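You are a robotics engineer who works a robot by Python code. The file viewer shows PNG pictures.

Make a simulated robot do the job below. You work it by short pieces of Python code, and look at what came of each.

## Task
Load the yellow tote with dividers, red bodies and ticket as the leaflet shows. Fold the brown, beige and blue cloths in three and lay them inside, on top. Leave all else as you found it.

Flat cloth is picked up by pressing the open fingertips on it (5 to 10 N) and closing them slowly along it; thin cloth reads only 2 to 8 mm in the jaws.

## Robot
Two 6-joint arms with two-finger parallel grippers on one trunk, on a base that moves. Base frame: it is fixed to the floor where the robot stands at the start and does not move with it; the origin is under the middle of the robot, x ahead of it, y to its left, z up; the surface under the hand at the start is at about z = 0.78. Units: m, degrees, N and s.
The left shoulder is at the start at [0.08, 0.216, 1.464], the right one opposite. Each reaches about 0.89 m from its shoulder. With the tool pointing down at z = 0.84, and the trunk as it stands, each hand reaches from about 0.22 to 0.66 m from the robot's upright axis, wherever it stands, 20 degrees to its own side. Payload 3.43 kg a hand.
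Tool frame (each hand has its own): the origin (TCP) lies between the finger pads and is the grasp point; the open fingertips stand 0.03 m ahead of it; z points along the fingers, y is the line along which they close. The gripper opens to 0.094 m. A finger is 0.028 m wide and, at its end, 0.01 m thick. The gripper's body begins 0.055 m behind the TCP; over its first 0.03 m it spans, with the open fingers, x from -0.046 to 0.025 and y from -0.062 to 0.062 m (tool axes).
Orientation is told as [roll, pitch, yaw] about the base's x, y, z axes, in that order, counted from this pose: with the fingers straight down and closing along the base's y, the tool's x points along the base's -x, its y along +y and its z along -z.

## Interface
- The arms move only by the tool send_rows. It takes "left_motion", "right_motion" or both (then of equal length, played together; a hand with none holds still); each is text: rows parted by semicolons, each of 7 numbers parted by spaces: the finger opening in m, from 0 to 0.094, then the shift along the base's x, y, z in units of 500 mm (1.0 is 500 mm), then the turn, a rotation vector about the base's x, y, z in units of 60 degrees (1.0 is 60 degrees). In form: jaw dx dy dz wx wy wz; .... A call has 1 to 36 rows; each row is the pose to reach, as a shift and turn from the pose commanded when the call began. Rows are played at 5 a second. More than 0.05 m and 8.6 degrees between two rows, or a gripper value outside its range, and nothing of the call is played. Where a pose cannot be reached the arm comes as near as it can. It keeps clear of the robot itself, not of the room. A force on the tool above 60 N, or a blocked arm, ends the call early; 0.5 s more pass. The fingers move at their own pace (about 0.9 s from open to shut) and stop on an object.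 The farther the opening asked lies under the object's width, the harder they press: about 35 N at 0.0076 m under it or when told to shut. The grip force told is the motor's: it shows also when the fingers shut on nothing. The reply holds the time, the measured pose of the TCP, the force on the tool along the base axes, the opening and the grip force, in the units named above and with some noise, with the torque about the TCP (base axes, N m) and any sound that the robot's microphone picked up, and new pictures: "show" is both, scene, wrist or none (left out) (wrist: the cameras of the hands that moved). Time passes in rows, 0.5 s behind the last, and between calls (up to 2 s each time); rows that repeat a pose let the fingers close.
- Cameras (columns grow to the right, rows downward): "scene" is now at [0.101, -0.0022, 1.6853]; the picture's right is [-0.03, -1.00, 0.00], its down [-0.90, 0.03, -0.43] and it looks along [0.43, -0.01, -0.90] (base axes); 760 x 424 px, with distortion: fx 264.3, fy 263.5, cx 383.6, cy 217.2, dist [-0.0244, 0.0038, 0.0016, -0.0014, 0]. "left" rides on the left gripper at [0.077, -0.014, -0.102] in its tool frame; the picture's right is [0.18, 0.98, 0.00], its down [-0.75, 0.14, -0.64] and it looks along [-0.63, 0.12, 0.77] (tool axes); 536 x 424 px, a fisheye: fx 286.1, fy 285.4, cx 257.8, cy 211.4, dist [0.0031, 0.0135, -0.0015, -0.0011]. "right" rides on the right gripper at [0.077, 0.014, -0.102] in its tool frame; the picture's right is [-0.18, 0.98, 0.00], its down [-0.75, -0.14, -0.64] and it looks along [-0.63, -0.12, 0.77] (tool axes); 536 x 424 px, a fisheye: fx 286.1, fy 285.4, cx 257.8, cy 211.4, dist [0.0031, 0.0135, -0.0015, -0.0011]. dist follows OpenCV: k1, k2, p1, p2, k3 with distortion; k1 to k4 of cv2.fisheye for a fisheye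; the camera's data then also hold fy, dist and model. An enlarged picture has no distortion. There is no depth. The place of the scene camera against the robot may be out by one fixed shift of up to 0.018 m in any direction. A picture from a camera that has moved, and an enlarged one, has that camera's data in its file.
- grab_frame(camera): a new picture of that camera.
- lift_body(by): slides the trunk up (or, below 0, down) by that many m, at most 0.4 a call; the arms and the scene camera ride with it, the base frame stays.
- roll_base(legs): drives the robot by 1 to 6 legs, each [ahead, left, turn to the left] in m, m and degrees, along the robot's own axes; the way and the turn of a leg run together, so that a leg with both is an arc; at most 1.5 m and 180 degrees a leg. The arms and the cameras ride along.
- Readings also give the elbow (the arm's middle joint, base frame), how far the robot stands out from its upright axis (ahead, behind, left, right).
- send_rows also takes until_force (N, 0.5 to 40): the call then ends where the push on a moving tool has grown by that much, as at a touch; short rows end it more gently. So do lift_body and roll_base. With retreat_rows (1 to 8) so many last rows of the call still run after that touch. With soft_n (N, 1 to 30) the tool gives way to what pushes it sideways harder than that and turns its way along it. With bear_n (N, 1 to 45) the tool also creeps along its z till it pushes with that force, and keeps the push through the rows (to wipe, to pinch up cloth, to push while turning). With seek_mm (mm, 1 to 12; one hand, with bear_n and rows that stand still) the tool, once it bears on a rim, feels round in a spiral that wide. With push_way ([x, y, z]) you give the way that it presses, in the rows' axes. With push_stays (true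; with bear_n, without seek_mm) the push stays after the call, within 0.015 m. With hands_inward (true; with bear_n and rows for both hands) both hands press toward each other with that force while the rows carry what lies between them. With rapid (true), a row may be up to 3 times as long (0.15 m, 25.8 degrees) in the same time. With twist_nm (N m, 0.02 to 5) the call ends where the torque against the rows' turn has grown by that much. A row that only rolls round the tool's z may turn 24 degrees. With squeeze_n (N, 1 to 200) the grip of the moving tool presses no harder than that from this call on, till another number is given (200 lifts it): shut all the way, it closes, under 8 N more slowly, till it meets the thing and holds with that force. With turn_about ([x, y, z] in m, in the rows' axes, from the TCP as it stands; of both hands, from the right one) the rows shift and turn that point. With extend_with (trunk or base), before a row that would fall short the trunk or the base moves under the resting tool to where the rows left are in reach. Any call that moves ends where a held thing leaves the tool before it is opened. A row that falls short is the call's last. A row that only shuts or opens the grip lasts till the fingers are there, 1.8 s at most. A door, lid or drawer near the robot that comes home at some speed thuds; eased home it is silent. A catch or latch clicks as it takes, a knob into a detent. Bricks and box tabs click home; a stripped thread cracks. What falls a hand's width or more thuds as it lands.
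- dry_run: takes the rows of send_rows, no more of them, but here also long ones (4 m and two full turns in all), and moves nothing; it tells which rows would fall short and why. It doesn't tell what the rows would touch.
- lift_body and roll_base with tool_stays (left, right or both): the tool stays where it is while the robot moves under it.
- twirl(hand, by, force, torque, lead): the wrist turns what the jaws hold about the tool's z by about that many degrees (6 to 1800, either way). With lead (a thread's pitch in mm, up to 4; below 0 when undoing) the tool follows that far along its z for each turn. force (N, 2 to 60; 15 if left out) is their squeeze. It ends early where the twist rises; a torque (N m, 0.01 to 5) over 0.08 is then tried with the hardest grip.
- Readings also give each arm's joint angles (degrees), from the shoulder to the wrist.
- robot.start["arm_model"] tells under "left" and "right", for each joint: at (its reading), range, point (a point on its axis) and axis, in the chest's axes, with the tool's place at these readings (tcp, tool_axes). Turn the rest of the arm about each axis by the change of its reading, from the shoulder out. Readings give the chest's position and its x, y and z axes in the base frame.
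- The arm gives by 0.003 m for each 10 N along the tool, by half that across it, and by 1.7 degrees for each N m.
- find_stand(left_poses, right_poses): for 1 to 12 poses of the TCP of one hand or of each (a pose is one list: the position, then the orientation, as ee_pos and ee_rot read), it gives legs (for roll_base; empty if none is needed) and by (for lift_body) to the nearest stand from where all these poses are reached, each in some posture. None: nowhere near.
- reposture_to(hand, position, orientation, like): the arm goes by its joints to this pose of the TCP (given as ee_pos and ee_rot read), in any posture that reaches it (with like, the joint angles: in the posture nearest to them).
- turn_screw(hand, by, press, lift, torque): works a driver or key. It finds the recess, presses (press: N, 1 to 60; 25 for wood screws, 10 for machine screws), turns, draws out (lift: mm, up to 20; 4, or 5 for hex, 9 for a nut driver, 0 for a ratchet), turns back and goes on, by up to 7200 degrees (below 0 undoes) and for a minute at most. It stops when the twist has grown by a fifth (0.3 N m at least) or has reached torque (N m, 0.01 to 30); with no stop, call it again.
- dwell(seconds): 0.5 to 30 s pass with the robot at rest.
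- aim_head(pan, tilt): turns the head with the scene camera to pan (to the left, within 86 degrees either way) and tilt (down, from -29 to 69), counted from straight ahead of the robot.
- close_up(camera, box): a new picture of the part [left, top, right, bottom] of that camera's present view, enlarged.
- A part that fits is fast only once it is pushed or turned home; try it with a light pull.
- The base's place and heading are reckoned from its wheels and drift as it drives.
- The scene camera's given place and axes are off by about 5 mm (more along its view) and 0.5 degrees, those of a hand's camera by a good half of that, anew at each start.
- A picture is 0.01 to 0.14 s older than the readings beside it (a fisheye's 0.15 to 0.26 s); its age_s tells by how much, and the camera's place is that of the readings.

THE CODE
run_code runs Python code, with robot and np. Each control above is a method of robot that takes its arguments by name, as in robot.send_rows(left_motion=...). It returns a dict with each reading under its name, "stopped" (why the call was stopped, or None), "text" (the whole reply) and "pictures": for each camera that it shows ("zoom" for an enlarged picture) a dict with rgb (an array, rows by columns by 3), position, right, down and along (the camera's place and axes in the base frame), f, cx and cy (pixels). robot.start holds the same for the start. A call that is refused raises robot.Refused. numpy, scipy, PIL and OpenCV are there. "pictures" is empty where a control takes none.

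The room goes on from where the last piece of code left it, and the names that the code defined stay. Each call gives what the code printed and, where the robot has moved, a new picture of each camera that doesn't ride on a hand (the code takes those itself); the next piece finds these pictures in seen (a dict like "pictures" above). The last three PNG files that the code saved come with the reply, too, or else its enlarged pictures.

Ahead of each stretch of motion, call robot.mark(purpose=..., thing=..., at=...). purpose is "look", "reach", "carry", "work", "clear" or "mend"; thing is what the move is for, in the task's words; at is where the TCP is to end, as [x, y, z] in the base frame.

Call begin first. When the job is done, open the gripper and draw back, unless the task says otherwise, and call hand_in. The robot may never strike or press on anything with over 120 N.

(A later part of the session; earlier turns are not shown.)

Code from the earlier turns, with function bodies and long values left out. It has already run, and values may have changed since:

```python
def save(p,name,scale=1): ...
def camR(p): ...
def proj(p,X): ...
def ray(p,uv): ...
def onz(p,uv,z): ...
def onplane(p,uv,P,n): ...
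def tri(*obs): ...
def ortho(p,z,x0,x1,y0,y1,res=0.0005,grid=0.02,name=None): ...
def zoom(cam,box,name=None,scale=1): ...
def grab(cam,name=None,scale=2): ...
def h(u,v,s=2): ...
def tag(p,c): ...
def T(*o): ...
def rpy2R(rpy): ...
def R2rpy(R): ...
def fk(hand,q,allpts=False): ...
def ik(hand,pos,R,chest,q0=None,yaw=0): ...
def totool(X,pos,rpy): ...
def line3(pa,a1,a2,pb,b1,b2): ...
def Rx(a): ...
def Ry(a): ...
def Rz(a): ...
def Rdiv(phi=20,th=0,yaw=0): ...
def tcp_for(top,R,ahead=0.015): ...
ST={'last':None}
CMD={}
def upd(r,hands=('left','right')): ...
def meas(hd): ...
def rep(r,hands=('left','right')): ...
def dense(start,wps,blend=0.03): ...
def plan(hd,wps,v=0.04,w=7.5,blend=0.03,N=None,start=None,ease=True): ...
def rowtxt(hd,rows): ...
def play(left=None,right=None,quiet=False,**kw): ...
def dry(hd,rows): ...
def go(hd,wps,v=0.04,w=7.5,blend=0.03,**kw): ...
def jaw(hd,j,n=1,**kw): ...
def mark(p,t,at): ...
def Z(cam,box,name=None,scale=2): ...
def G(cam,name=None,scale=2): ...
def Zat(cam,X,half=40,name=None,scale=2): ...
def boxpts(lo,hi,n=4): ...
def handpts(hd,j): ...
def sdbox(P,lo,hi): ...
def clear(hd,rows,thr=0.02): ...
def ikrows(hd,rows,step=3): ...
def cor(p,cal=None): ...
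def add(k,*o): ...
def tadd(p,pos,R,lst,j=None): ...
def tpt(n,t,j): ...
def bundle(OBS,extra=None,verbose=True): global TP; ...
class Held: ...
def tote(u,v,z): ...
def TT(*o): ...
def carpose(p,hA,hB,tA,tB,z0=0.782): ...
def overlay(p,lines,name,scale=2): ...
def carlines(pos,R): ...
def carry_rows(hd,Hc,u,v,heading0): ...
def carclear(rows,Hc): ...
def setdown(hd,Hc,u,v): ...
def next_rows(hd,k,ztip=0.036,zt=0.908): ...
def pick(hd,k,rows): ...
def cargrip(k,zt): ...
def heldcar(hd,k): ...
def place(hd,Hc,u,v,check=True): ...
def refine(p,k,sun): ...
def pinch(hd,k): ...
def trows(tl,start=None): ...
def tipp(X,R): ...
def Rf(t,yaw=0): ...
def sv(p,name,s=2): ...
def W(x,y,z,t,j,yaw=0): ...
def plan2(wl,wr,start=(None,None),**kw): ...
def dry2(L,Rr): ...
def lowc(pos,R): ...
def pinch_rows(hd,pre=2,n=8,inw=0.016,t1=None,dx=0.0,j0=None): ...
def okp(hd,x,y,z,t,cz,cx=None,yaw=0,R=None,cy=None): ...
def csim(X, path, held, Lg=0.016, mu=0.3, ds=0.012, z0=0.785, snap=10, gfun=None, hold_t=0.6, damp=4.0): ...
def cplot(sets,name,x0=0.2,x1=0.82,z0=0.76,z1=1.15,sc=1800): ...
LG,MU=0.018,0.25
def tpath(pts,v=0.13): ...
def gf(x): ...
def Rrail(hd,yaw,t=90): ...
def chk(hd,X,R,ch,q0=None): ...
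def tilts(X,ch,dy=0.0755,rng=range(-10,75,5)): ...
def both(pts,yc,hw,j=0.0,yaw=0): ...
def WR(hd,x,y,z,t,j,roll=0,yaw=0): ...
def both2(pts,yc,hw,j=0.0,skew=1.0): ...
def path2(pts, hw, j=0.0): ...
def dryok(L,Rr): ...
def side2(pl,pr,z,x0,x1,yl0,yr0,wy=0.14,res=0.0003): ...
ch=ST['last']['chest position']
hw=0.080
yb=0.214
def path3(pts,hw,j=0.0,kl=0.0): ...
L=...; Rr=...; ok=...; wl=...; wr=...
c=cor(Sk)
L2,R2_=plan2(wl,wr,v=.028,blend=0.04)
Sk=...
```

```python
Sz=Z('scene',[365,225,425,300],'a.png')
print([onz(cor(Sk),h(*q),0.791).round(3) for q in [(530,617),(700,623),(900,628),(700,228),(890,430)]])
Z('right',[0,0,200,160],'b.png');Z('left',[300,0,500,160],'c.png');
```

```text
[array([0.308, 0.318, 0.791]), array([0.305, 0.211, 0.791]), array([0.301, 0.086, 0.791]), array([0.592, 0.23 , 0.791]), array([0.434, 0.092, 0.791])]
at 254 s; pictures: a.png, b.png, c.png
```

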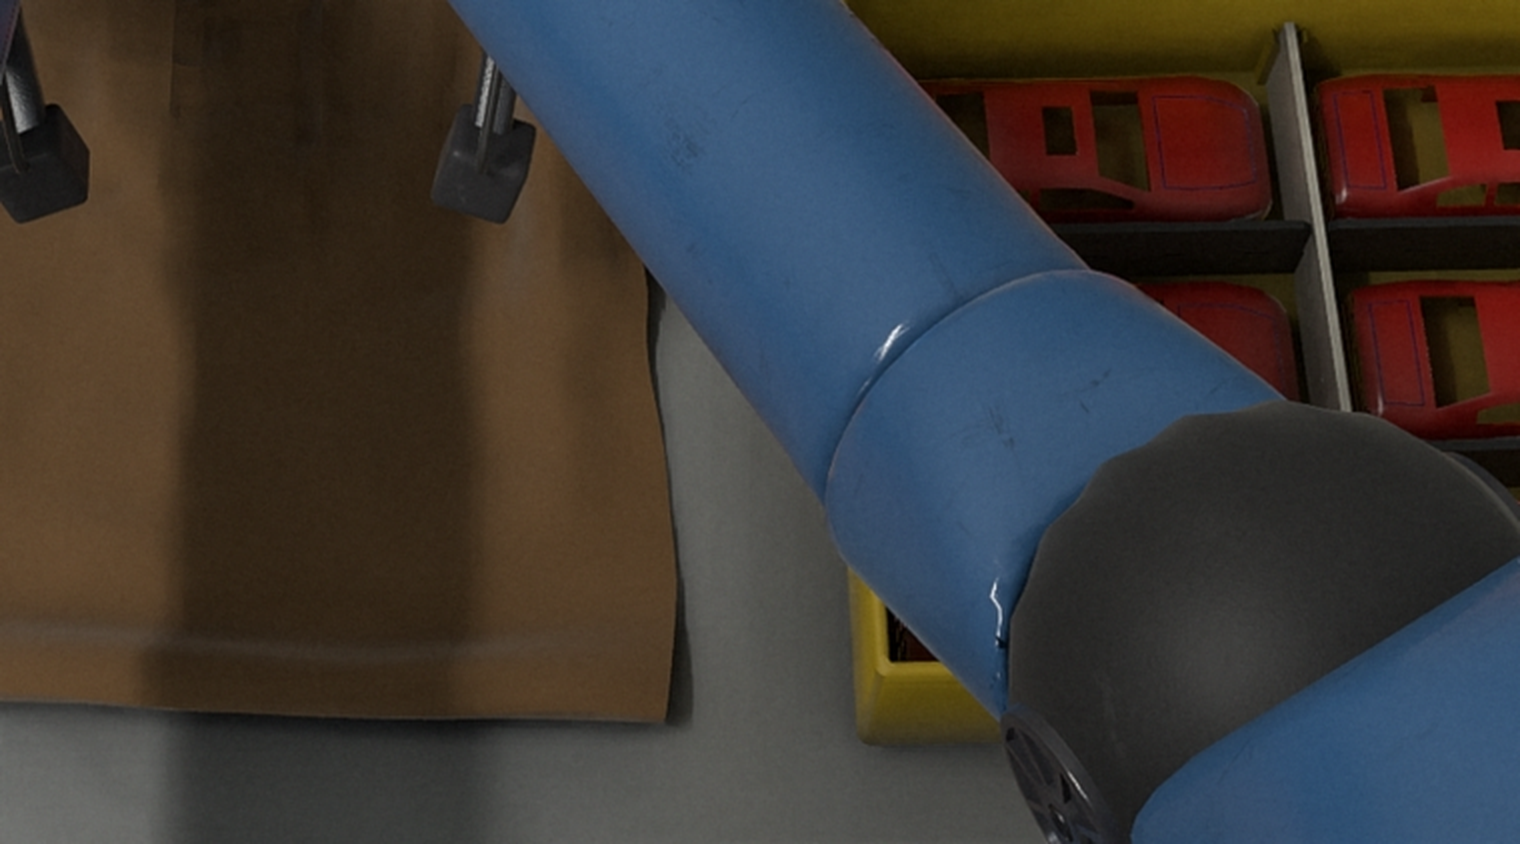

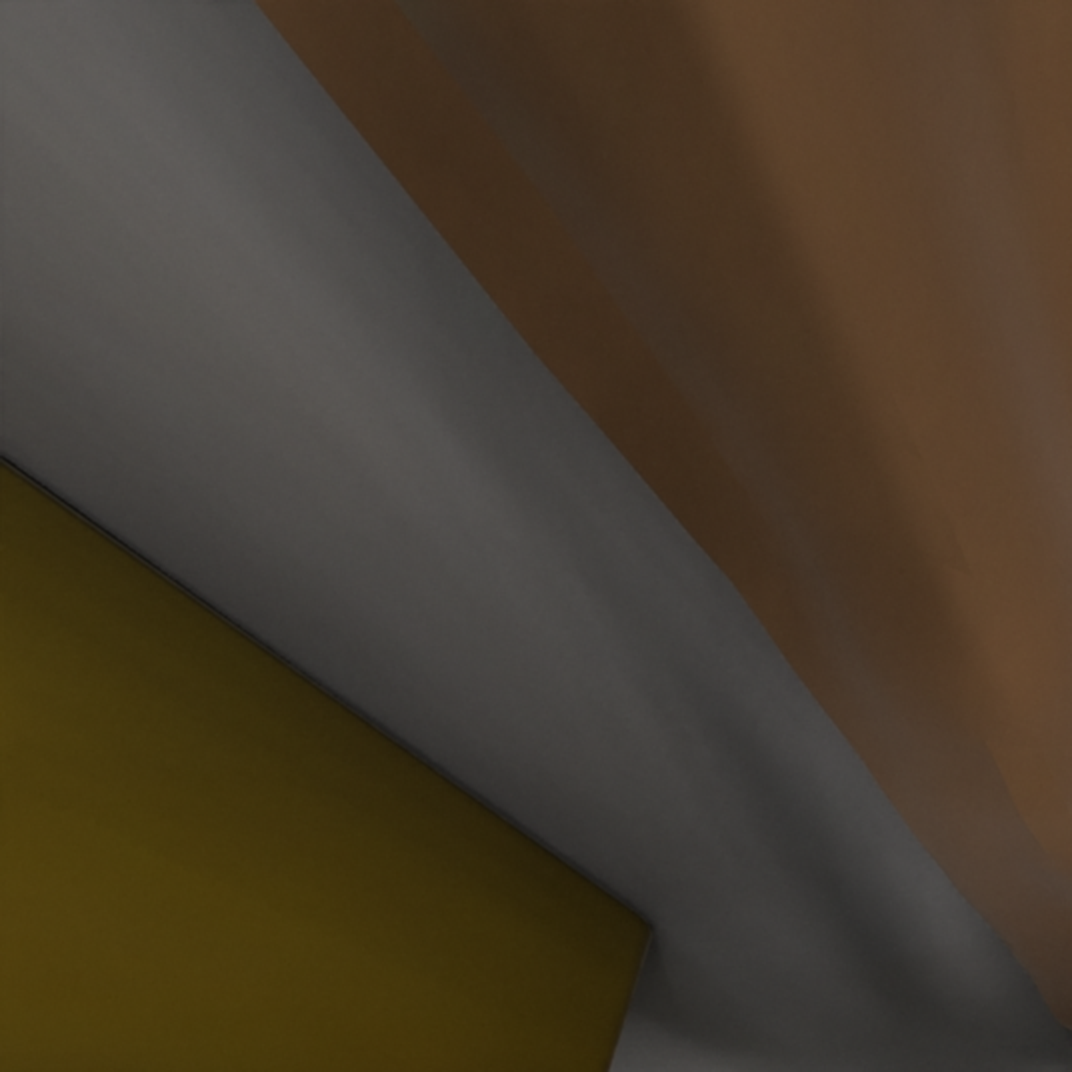

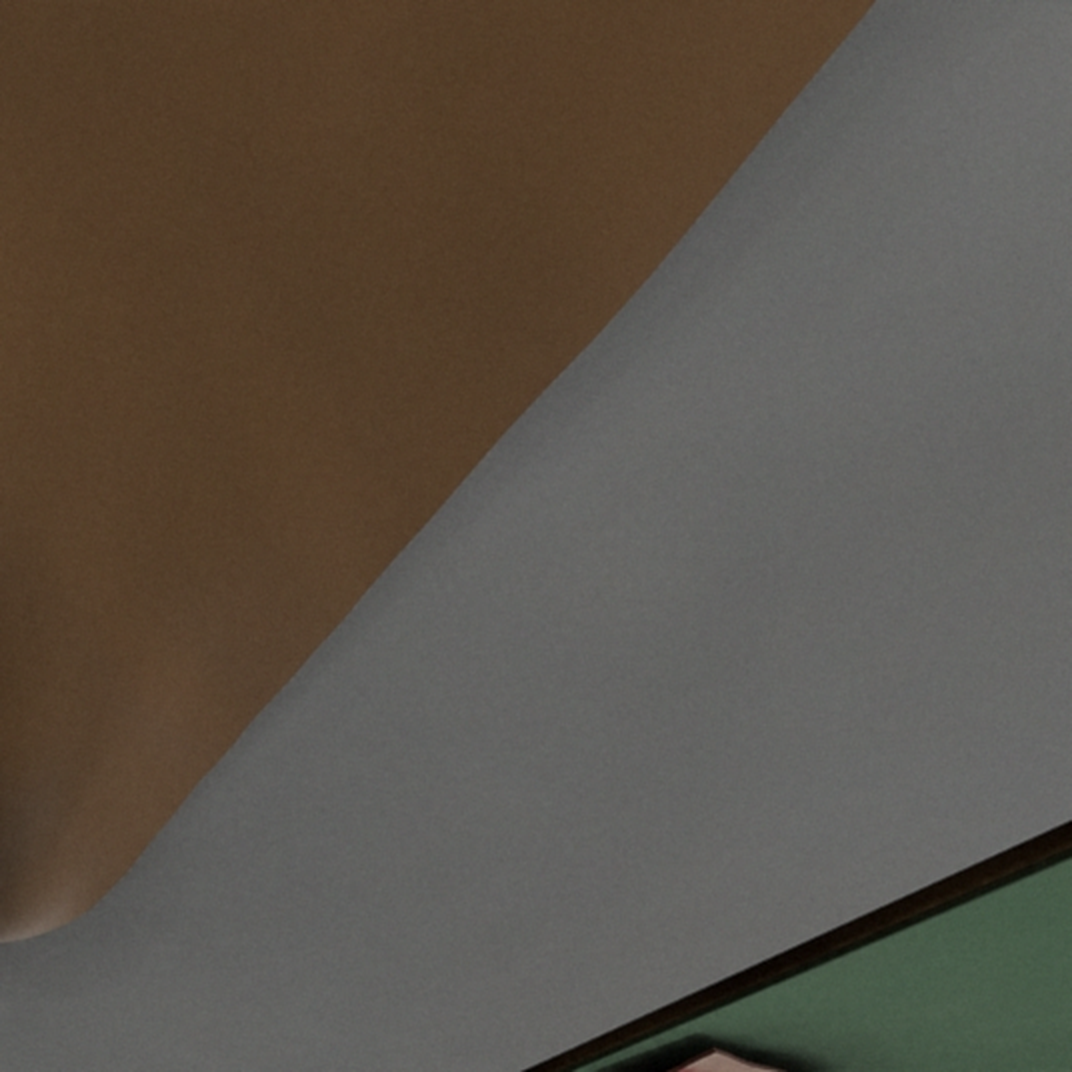

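```python
H3={i:0.016-0.012*i for i in range(4)}
Xv=np.c_[np.full(41,0.468),1.287-0.012*np.arange(41)]
Xv,_=csim(Xv,[(0,.465,1.271,102),(.1,.465,1.271,102)],H3,LG,MU,hold_t=1.5)
for Lg in (0.018,0.024):
    Xl,o=csim(Xv,tpath([(.465,1.271,102),(.41,1.216,98),(.37,1.156,90),(.355,1.096,76),(.37,1.016,55),(.45,.916,36),(.56,.816,30),(.585,.796,30)],0.14),H3,Lg,MU)
    print(Lg,'fold',Xl[:,0].min().round(3),'end',Xl[-1].round(3))
    for ax,az in ((.38,1.09),(.385,1.11),(.39,1.13)):
        Xm,o2=csim(Xl,tpath([(.585,.796,30),(.48,.96,45),(ax,az,80),(ax+.06,az-.045,68),(.56,.92,45),(.67,.805,40)],0.14),H3,Lg,MU)
        print('  ',ax,az,'fold',Xm[:,0].min().round(3),'end',Xm[-1].round(3),'xmax',Xm[:,0].max().round(3))
cplot([(o,'blue'),(o2,'red')],'a.png',0.25,0.75,0.76,1.3,1600)
```

```text
0.018 fold 0.326 end [0.452 0.785]
   0.38 1.09 fold 0.371 end [0.452 0.785] xmax 0.682
   0.385 1.11 fold 0.371 end [0.452 0.785] xmax 0.682
   0.39 1.13 fold 0.377 end [0.452 0.785] xmax 0.682
0.024 fold 0.342 end [0.424 0.785]
   0.38 1.09 fold 0.389 end [0.424 0.785] xmax 0.682
   0.385 1.11 fold 0.397 end [0.424 0.785] xmax 0.682
   0.39 1.13 fold 0.41 end [0.424 0.785] xmax 0.682
at 254 s; pictures: a.png
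```

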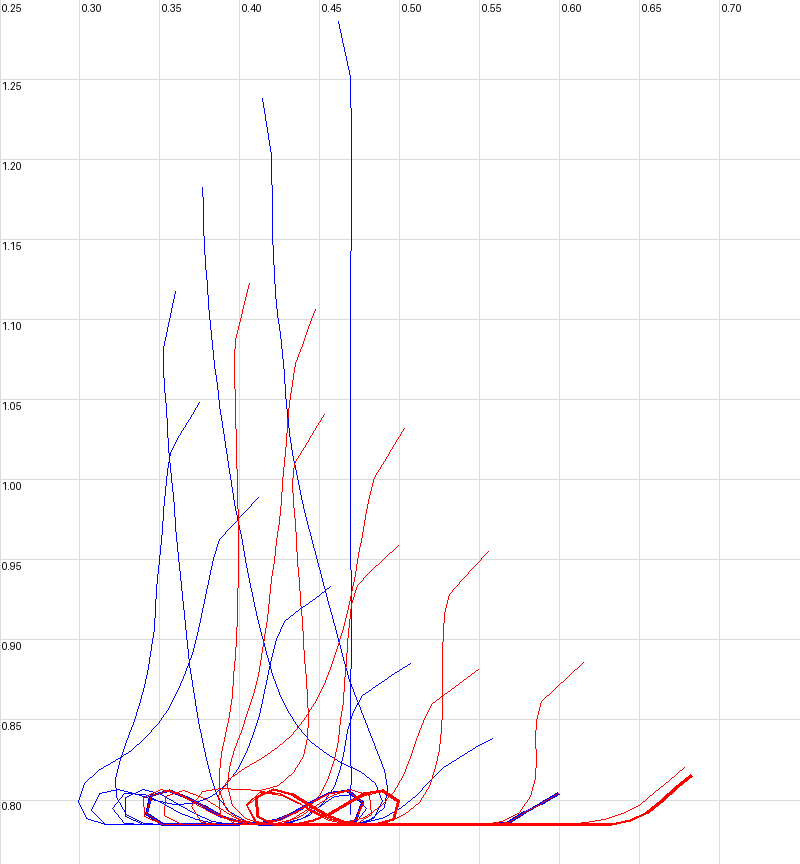

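```python
X2=np.zeros((41,2));X2[:,1]=0.785
X2[:25,0]=0.597-0.012*np.arange(25);X2[25]=[0.305,0.793];X2[26:,0]=0.312+0.012*np.arange(15);X2[20:25,1]=[.787,.79,.795,.80,.802]
pts=[(.585,.796,30),(.47,.98,55),(.39,1.14,88),(.375,1.215,104),(.36,1.135,90),(.415,1.045,62),(.55,.905,42),(.645,.805,40)]
for Lg in (0.018,0.024):
    Xm,o2=csim(X2,tpath(pts,0.15),H3,Lg,MU,snap=14)
    print(Lg,'fold',Xm[:,0].min().round(3),'end',Xm[-1].round(3),'xmax',Xm[:,0].max().round(3))
    if Lg==0.018: cplot([(o2,'red')],'a.png',0.25,0.75,0.76,1.3,1600)
yb=0.207
for yw in (25,35):
    wl,wr=path3([(.47,yb,.98,55,yw*.4),(.39,yb,1.14,88,yw),(.375,yb,1.215,104,yw),(.36,yb,1.135,90,yw),(.415,yb,1.045,62,yw*.6),(.55,yb,.905,42,0)],hw)
    L,Rr=plan2(wl,wr,v=.034,blend=0.02);dryok(L,Rr)
print([ (cz,tilts((.645,yb,.805),(ch[0],ch[1],cz),0.08,range(20,60,5))) for cz in (1.41,1.39,1.37)])
```

```text
0.018 fold 0.339 end [0.481 0.785] xmax 0.657
0.024 fold 0.339 end [0.476 0.785] xmax 0.657
27 every row is in reach
27 every row is in reach
[(1.41, (30, 55)), (1.39, (25, 55)), (1.37, (20, 55))]
at 254 s; pictures: scene, a.png
```

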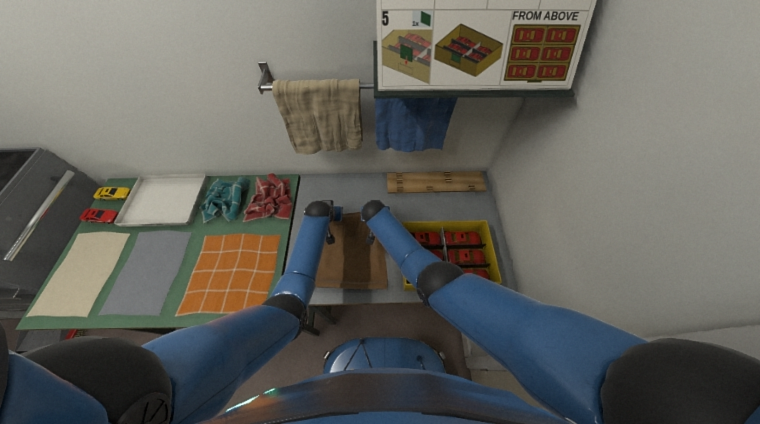

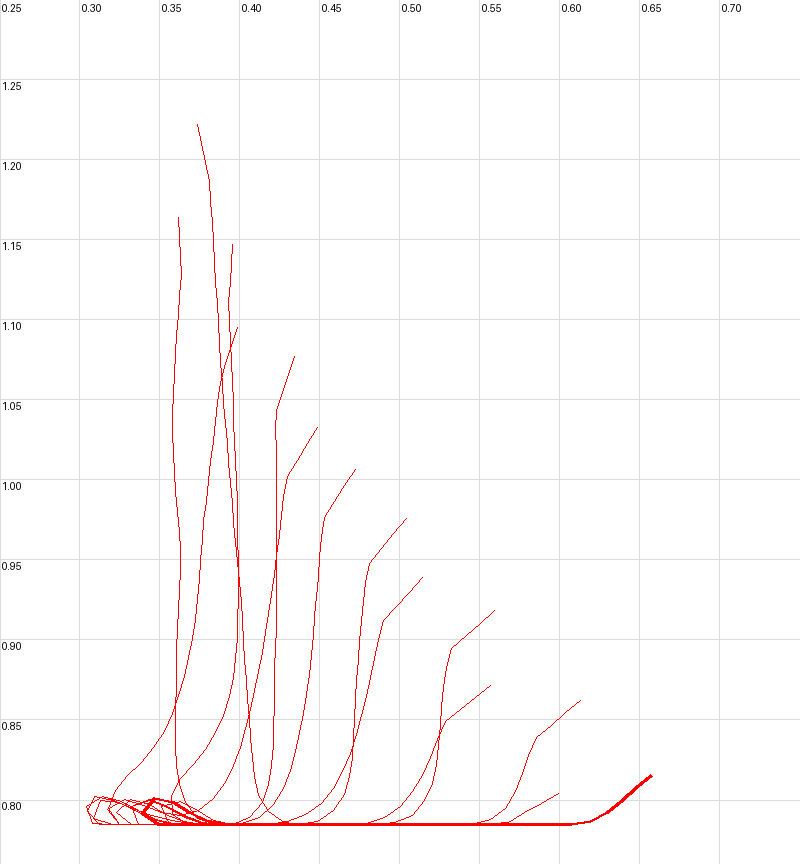

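```python
pts=[(.585,.796,30),(.49,.96,50),(.425,1.105,76),(.47,1.08,68),(.56,1.0,48),(.56,.92,48),(.62,.885,45),(.70,.805,42)]
Xm,o2=csim(X2,tpath(pts,0.15),H3,0.02,MU,snap=14);print('fold',Xm[:,0].min().round(3),'end',Xm[-1].round(3),'xmax',Xm[:,0].max().round(3))
print(tilts((.70,.213,.805),(ch[0],ch[1],1.36),0.08,range(20,60,5)))
yb=0.212
wl,wr=path3([(.49,yb-.004,.96,50,4),(.425,yb,1.105,76,12),(.47,yb,1.08,68,8),(.56,yb,1.0,48,0)],hw)
L,Rr=plan2(wl,wr,v=.034,blend=0.025)
if dryok(L,Rr):
    mark('mend','brown cloth',[0.68,yb+hw,0.827])
    r=play(left=L,right=Rr,quiet=True)
    z0=r['chest position'][2];r=robot.lift_body(by=-0.08);ST['last']=r;dz=r['chest position'][2]-z0
    for hd in CMD: CMD[hd][0]=CMD[hd][0]+[0,0,dz]
    wl,wr=path3([(.62,yb,.885,45,0),(.70,yb,.803,42,0)],hw)
    L,Rr=plan2(wl,wr,v=.028)
    r=play(left=L,right=Rr);print(CMD['left'][0],CMD['right'][0])
    pl=G('left','l.png');pr=G('right','r.png');Sk=Z('scene',[250,140,450,330],'c.png');
```

```text
fold 0.375 end [0.477 0.785] xmax 0.712
(40, 55)
16 every row is in reach
t 261.2 stopped: None | base [-0.041, 0.0919, -0.2] chest z 1.3598
  left [0.68, 0.2923, 0.8223] [0.0, -42.3, -0.4] F [1.6, -1.0, 0.8] T [0.13, 0.24, 0.06] w 0.002 30.0 q [-1.4, 25.5, 0.0, 57.6, -1.4, -40.9, 2.0]
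  right [0.6786, 0.1311, 0.8217] [0.1, -41.9, 0.2] F [-1.5, 0.5, -2.4] T [-0.02, -0.45, 0.01] w 0.0023 30.5 q [-27.1, 45.4, 0.0, 21.9, -33.1, -32.9, 49.0]
  > left joints allow a turn about the tool's z of: [170.0, -170.0]
  > right joints allow a turn about the tool's z of: [120.0, -230.0]
  > stops so far: 1
[0.6799 0.292  0.8253] [0.6799 0.132  0.8253]
at 261 s; pictures: scene, l.png, r.png, c.png
```

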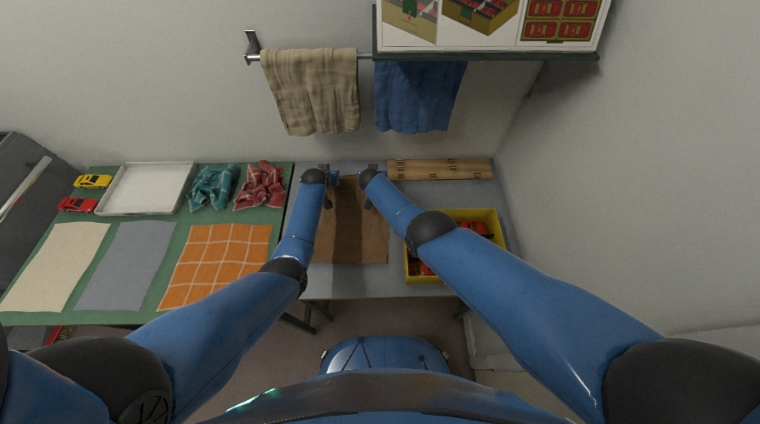

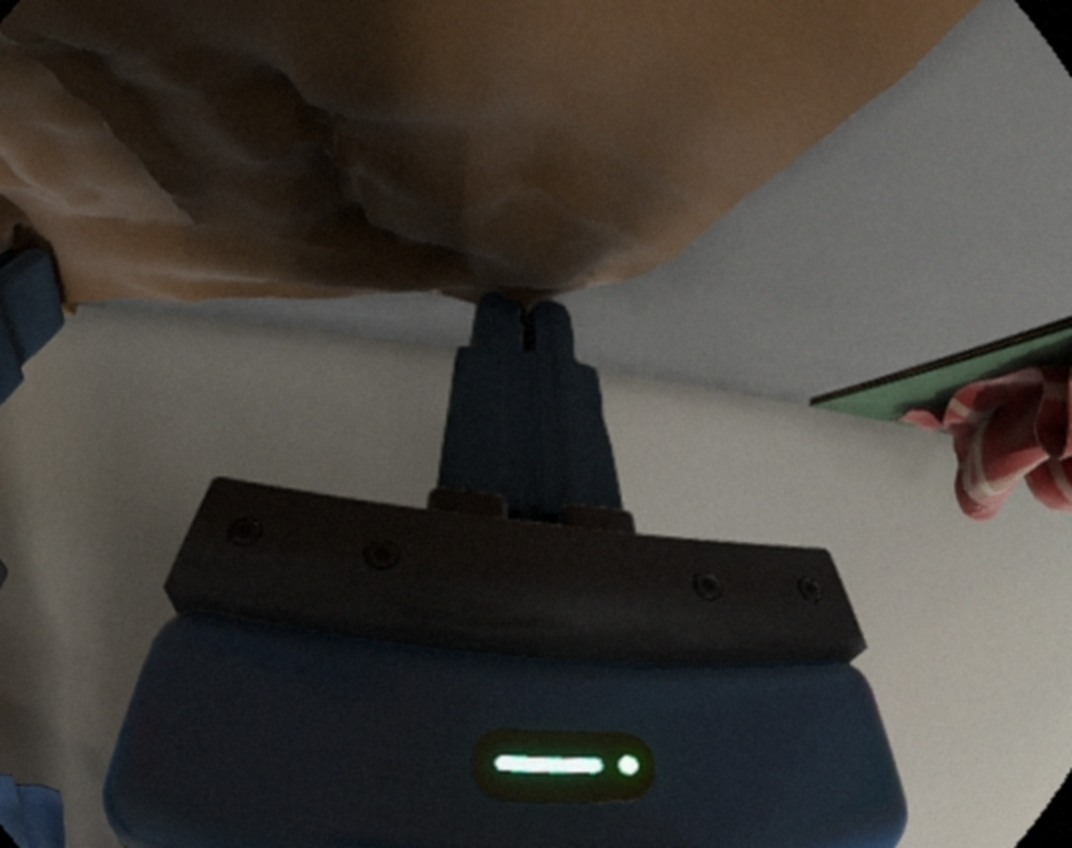

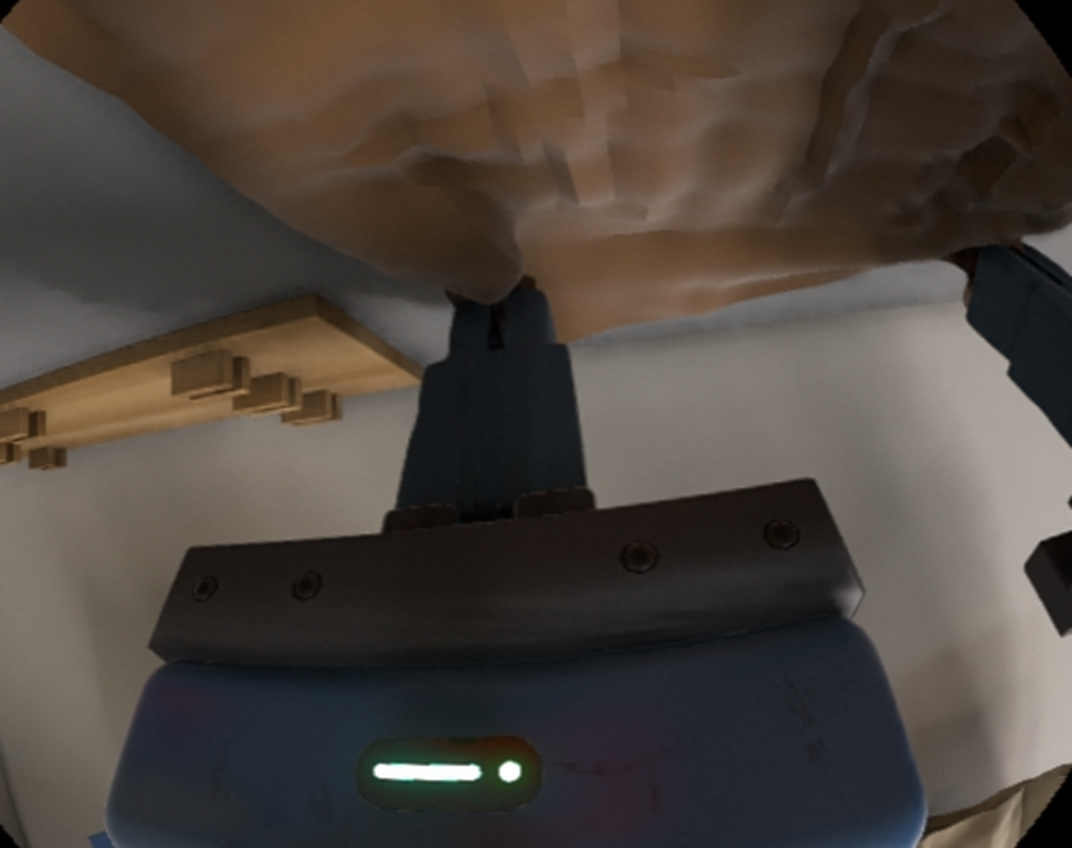

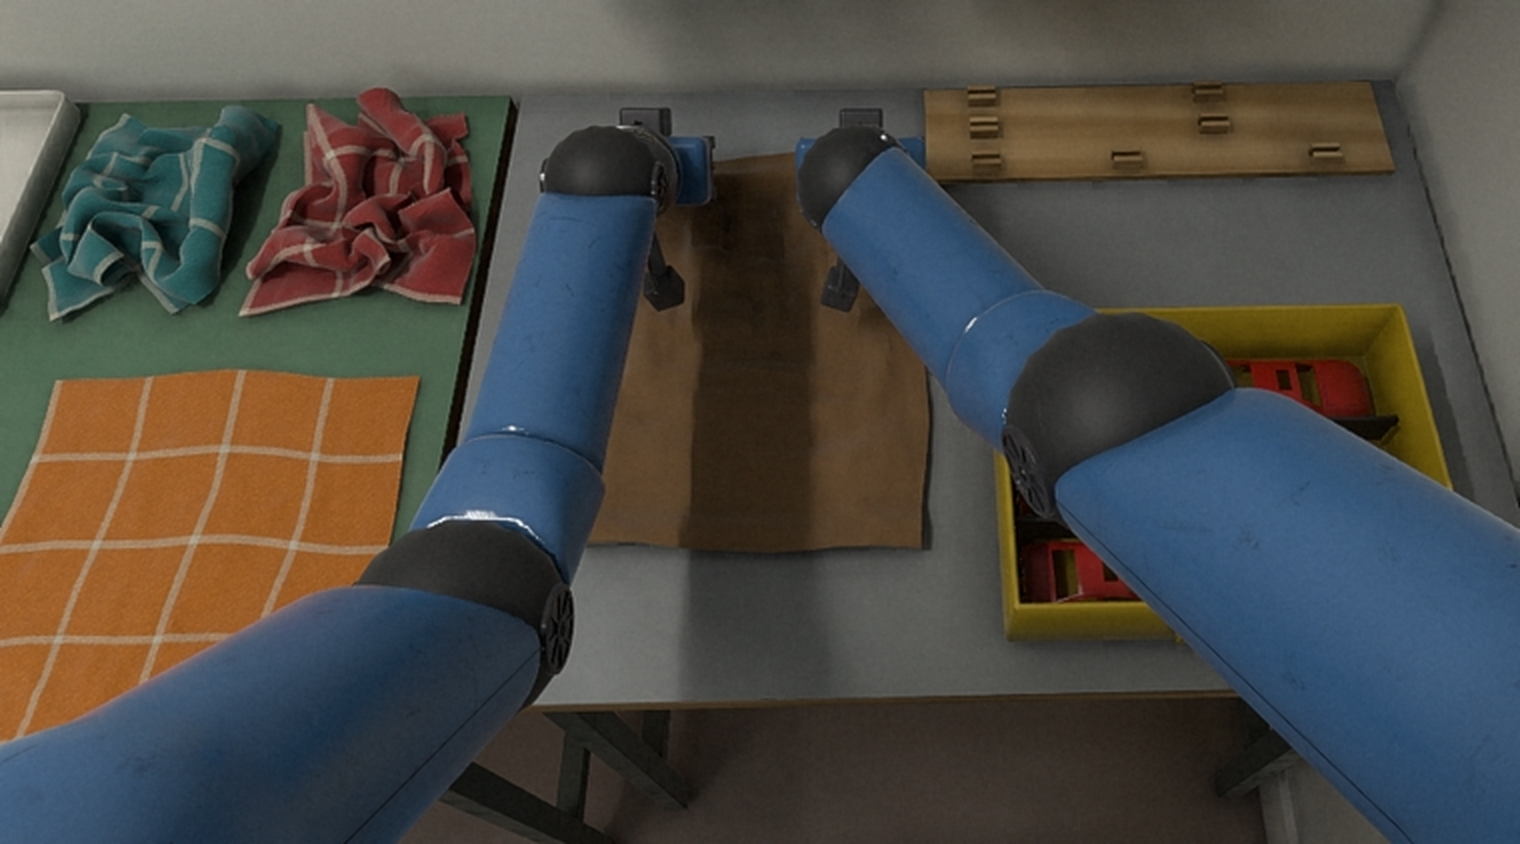

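```python
print([onz(cor(Sk),h(*q),0.791).round(3) for q in [(600,543),(760,551),(921,548),(760,157)]])
def cardX(i0,x,z):
    X=np.zeros((41,2));X[:,0]=x+0.002*np.sign(i0-np.arange(41))*np.minimum(abs(np.arange(41)-i0),3);X[:,1]=z+0.016-0.012*abs(np.arange(41)-i0);return X
def simA(pts,i0=13,Lg=0.018,mu=0.35,zs=0.822,v=0.10,snap=12):
    HH={i0:0.016,i0-1:0.004,i0+1:0.004};p=[(x,z,t+90) for x,z,t in pts]
    X,_=csim(cardX(i0,p[0][0],p[0][1]),[(0,p[0][0],p[0][1],90),(.6,*p[0])],HH,Lg,mu,z0=zs,hold_t=1.5)
    X,o=csim(X,tpath(p,v),HH,Lg,mu,z0=zs,snap=snap)
    Y,_=csim(X,[(0,0,0,0),(.1,0,0,0)],{},Lg,mu,z0=zs) if 0 else (X,0)
    i=i0+X[i0:,0].argmin()
    print('end %.3f fold1 %.3f (free third %.3f) hem %.3f ridge %.3f | short min x %.3f long max x %.3f'%(X[-1,0],X[i,0],(40-i)*0.012,X[0,0],X[i0,0],X[:i0,0].min(),X[i:,0].max()))
    return o
PA_=[(.50,1.165,55),(.485,1.135,52),(.345,.995,35),(.335,.975,30),(.35,.955,22),(.455,.855,-15),(.468,.84,-25)]
o=simA(PA_);o2=simA(PA_,Lg=0.024)
cplot([(o,'red'),(o2[-1:],'blue')],'a.png',0.26,0.58,0.8,1.2,2300)
```

```text
[array([0.365, 0.315, 0.791]), array([0.359, 0.201, 0.791]), array([0.361, 0.087, 0.791]), array([0.712, 0.223, 0.791])]
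end 0.499 fold1 0.338 (free third 0.168) hem 0.333 ridge 0.475 | short min x 0.333 long max x 0.499
end 0.501 fold1 0.341 (free third 0.168) hem 0.333 ridge 0.475 | short min x 0.333 long max x 0.501
at 261 s; pictures: a.png
```

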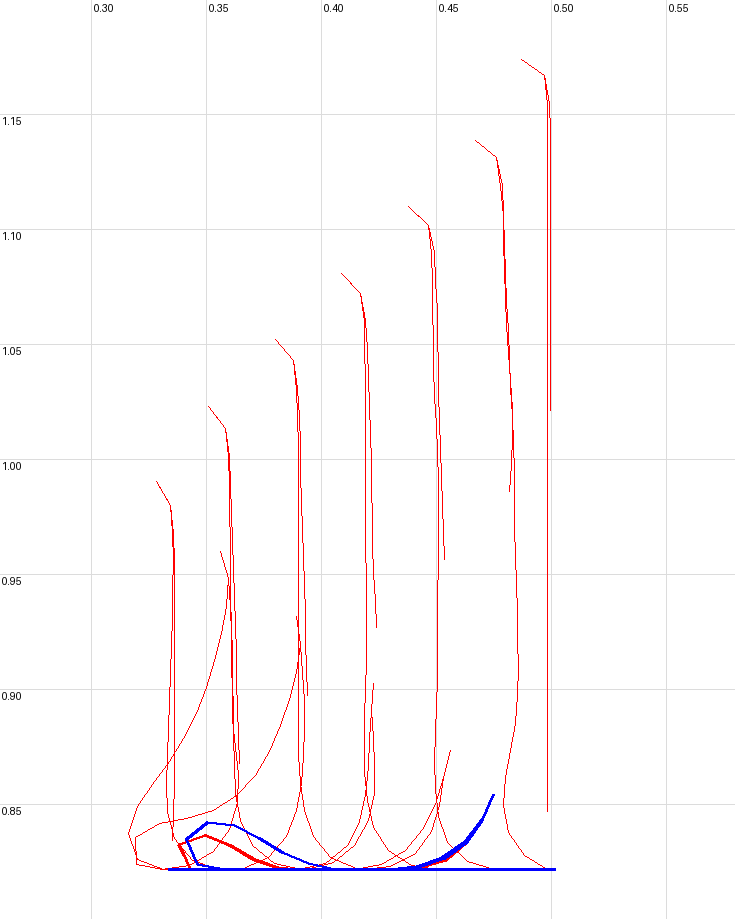

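```python
def WC(hd,x,y,z,t,j,roll=0,yaw=90):
    s=-1 if hd=='left' else 1
    R=Rx(s*roll)@Rf(t,s*yaw); return (tipp([x,y,z],R),R,j)
L=[list(W(0.70,yb+hw+0.004*k,0.80,42,0.012*k)) for k in (1,2,3)];Rr=[list(W(0.70,yb-hw-0.004*k,0.80,42,0.012*k)) for k in (1,2,3)]
L+=[L[-1]];Rr+=[Rr[-1]]
wl=[WC('left',.685,.306,.835,37,.038,0,8),WC('left',.61,.314,.855,15,.038,0,55),WC('left',.562,.319,.82,0,.038)]
wr=[WC('right',.685,.118,.835,37,.038,0,8),WC('right',.61,.108,.855,15,.038,0,55),WC('right',.562,.103,.82,0,.038)]
L2,R2_=plan2(wl,wr,start=(L[-1],Rr[-1]),v=.028,w=8)
if dryok(L+L2,Rr+R2_):
    mark('clear','brown cloth',L[-1][0]);r=play(left=L,right=Rr,quiet=True)
    mark('reach','brown cloth',L2[-1][0]);r=play(left=L2,right=R2_)
    pl=G('left','l.png');pr=G('right','r.png');Sk=Z('scene',[250,140,450,330],'c.png');
```

```text
18 every row is in reach
t 265.6 stopped: None | base [-0.041, 0.0919, -0.2] chest z 1.3598
  left [0.5621, 0.3188, 0.8465] [-0.2, 0.1, -89.9] F [1.7, -1.1, -0.2] T [0.22, 0.18, 0.0] w 0.0391 0.0 q [1.4, 27.7, 0.0, 68.2, -0.1, -96.0, -91.1]
  right [0.5614, 0.1018, 0.8462] [0.2, 0.4, 90.0] F [-0.5, -1.1, -0.7] T [0.24, -0.01, -0.09] w 0.0391 0.0 q [-23.7, 38.1, 0.0, 50.3, -0.3, -88.7, -66.6]
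  > left joints allow a turn about the tool's z of: [80.0, -260.0]
  > right joints allow a turn about the tool's z of: [230.0, -100.0]
  > stops so far: 1
at 266 s; pictures: scene, l.png, r.png, c.png
```

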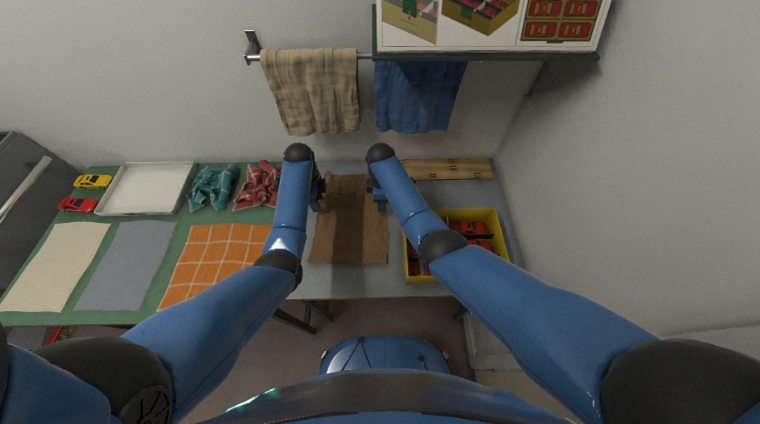

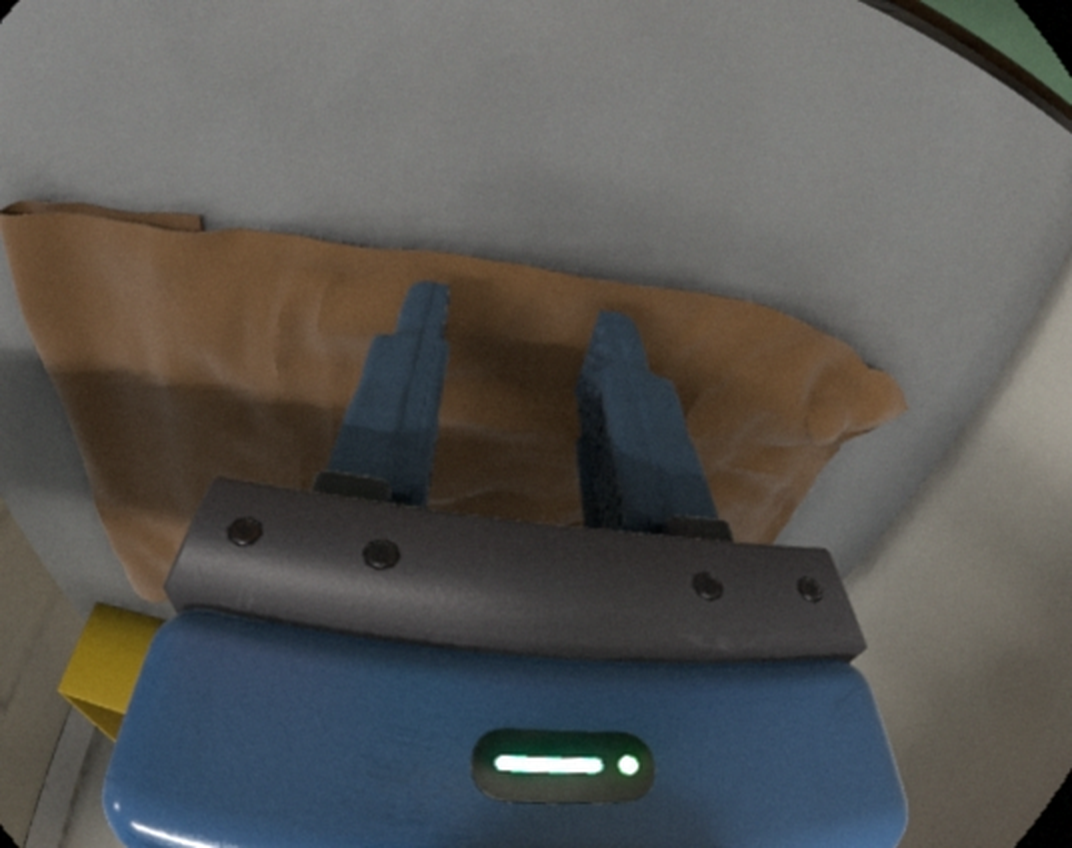

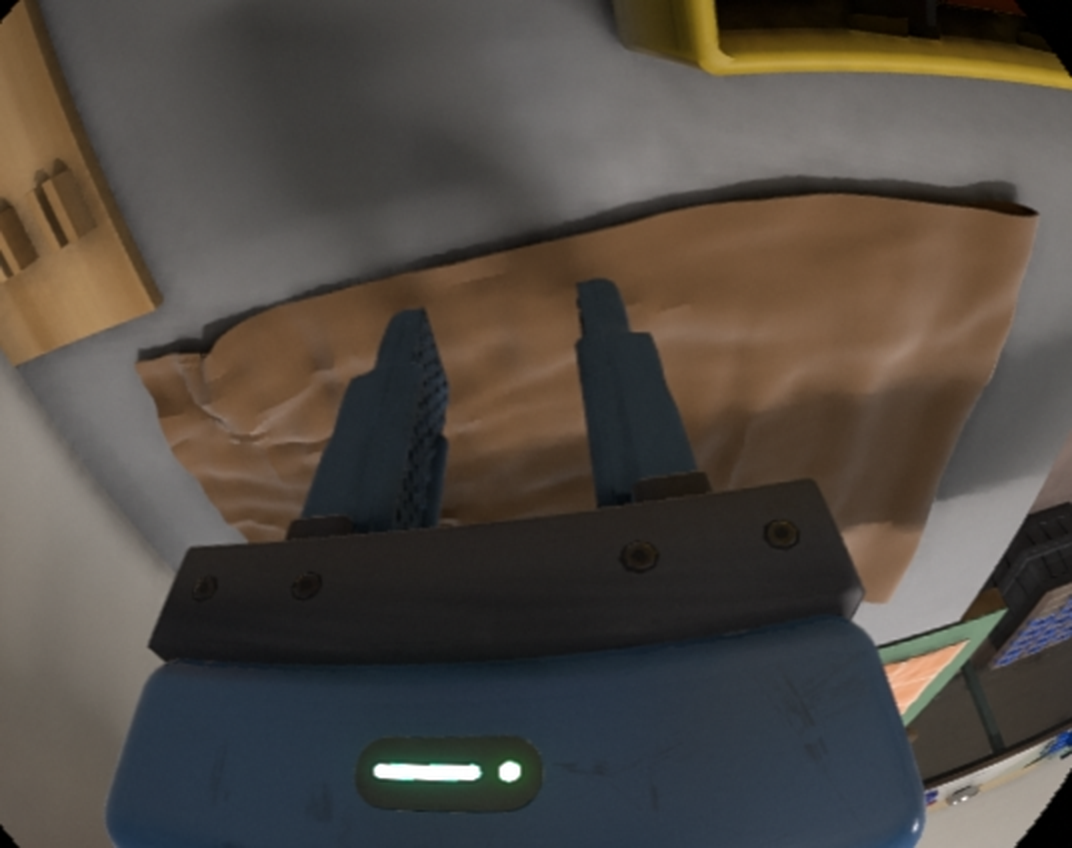

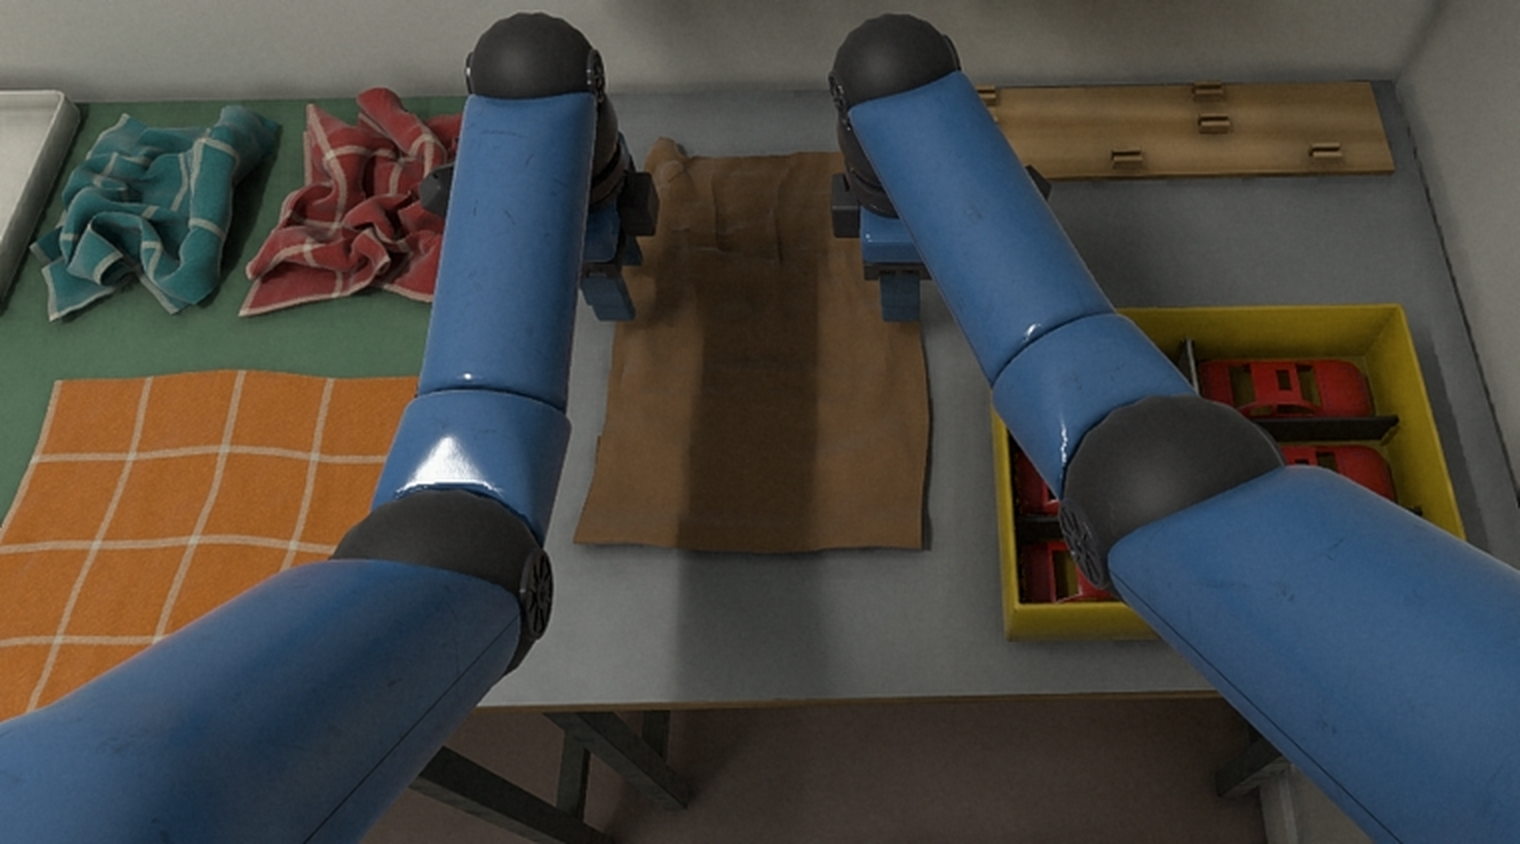

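```python
pl=G('left');pr=G('right');side2(pl,pr,0.786,0.34,0.76,0.30,0.12,0.16,0.0004)
Z('left',[0,70,130,150],'a.png');Z('right',[380,60,536,140],'b.png');
```

```text
at 266 s; pictures: c.png, a.png, b.png
```

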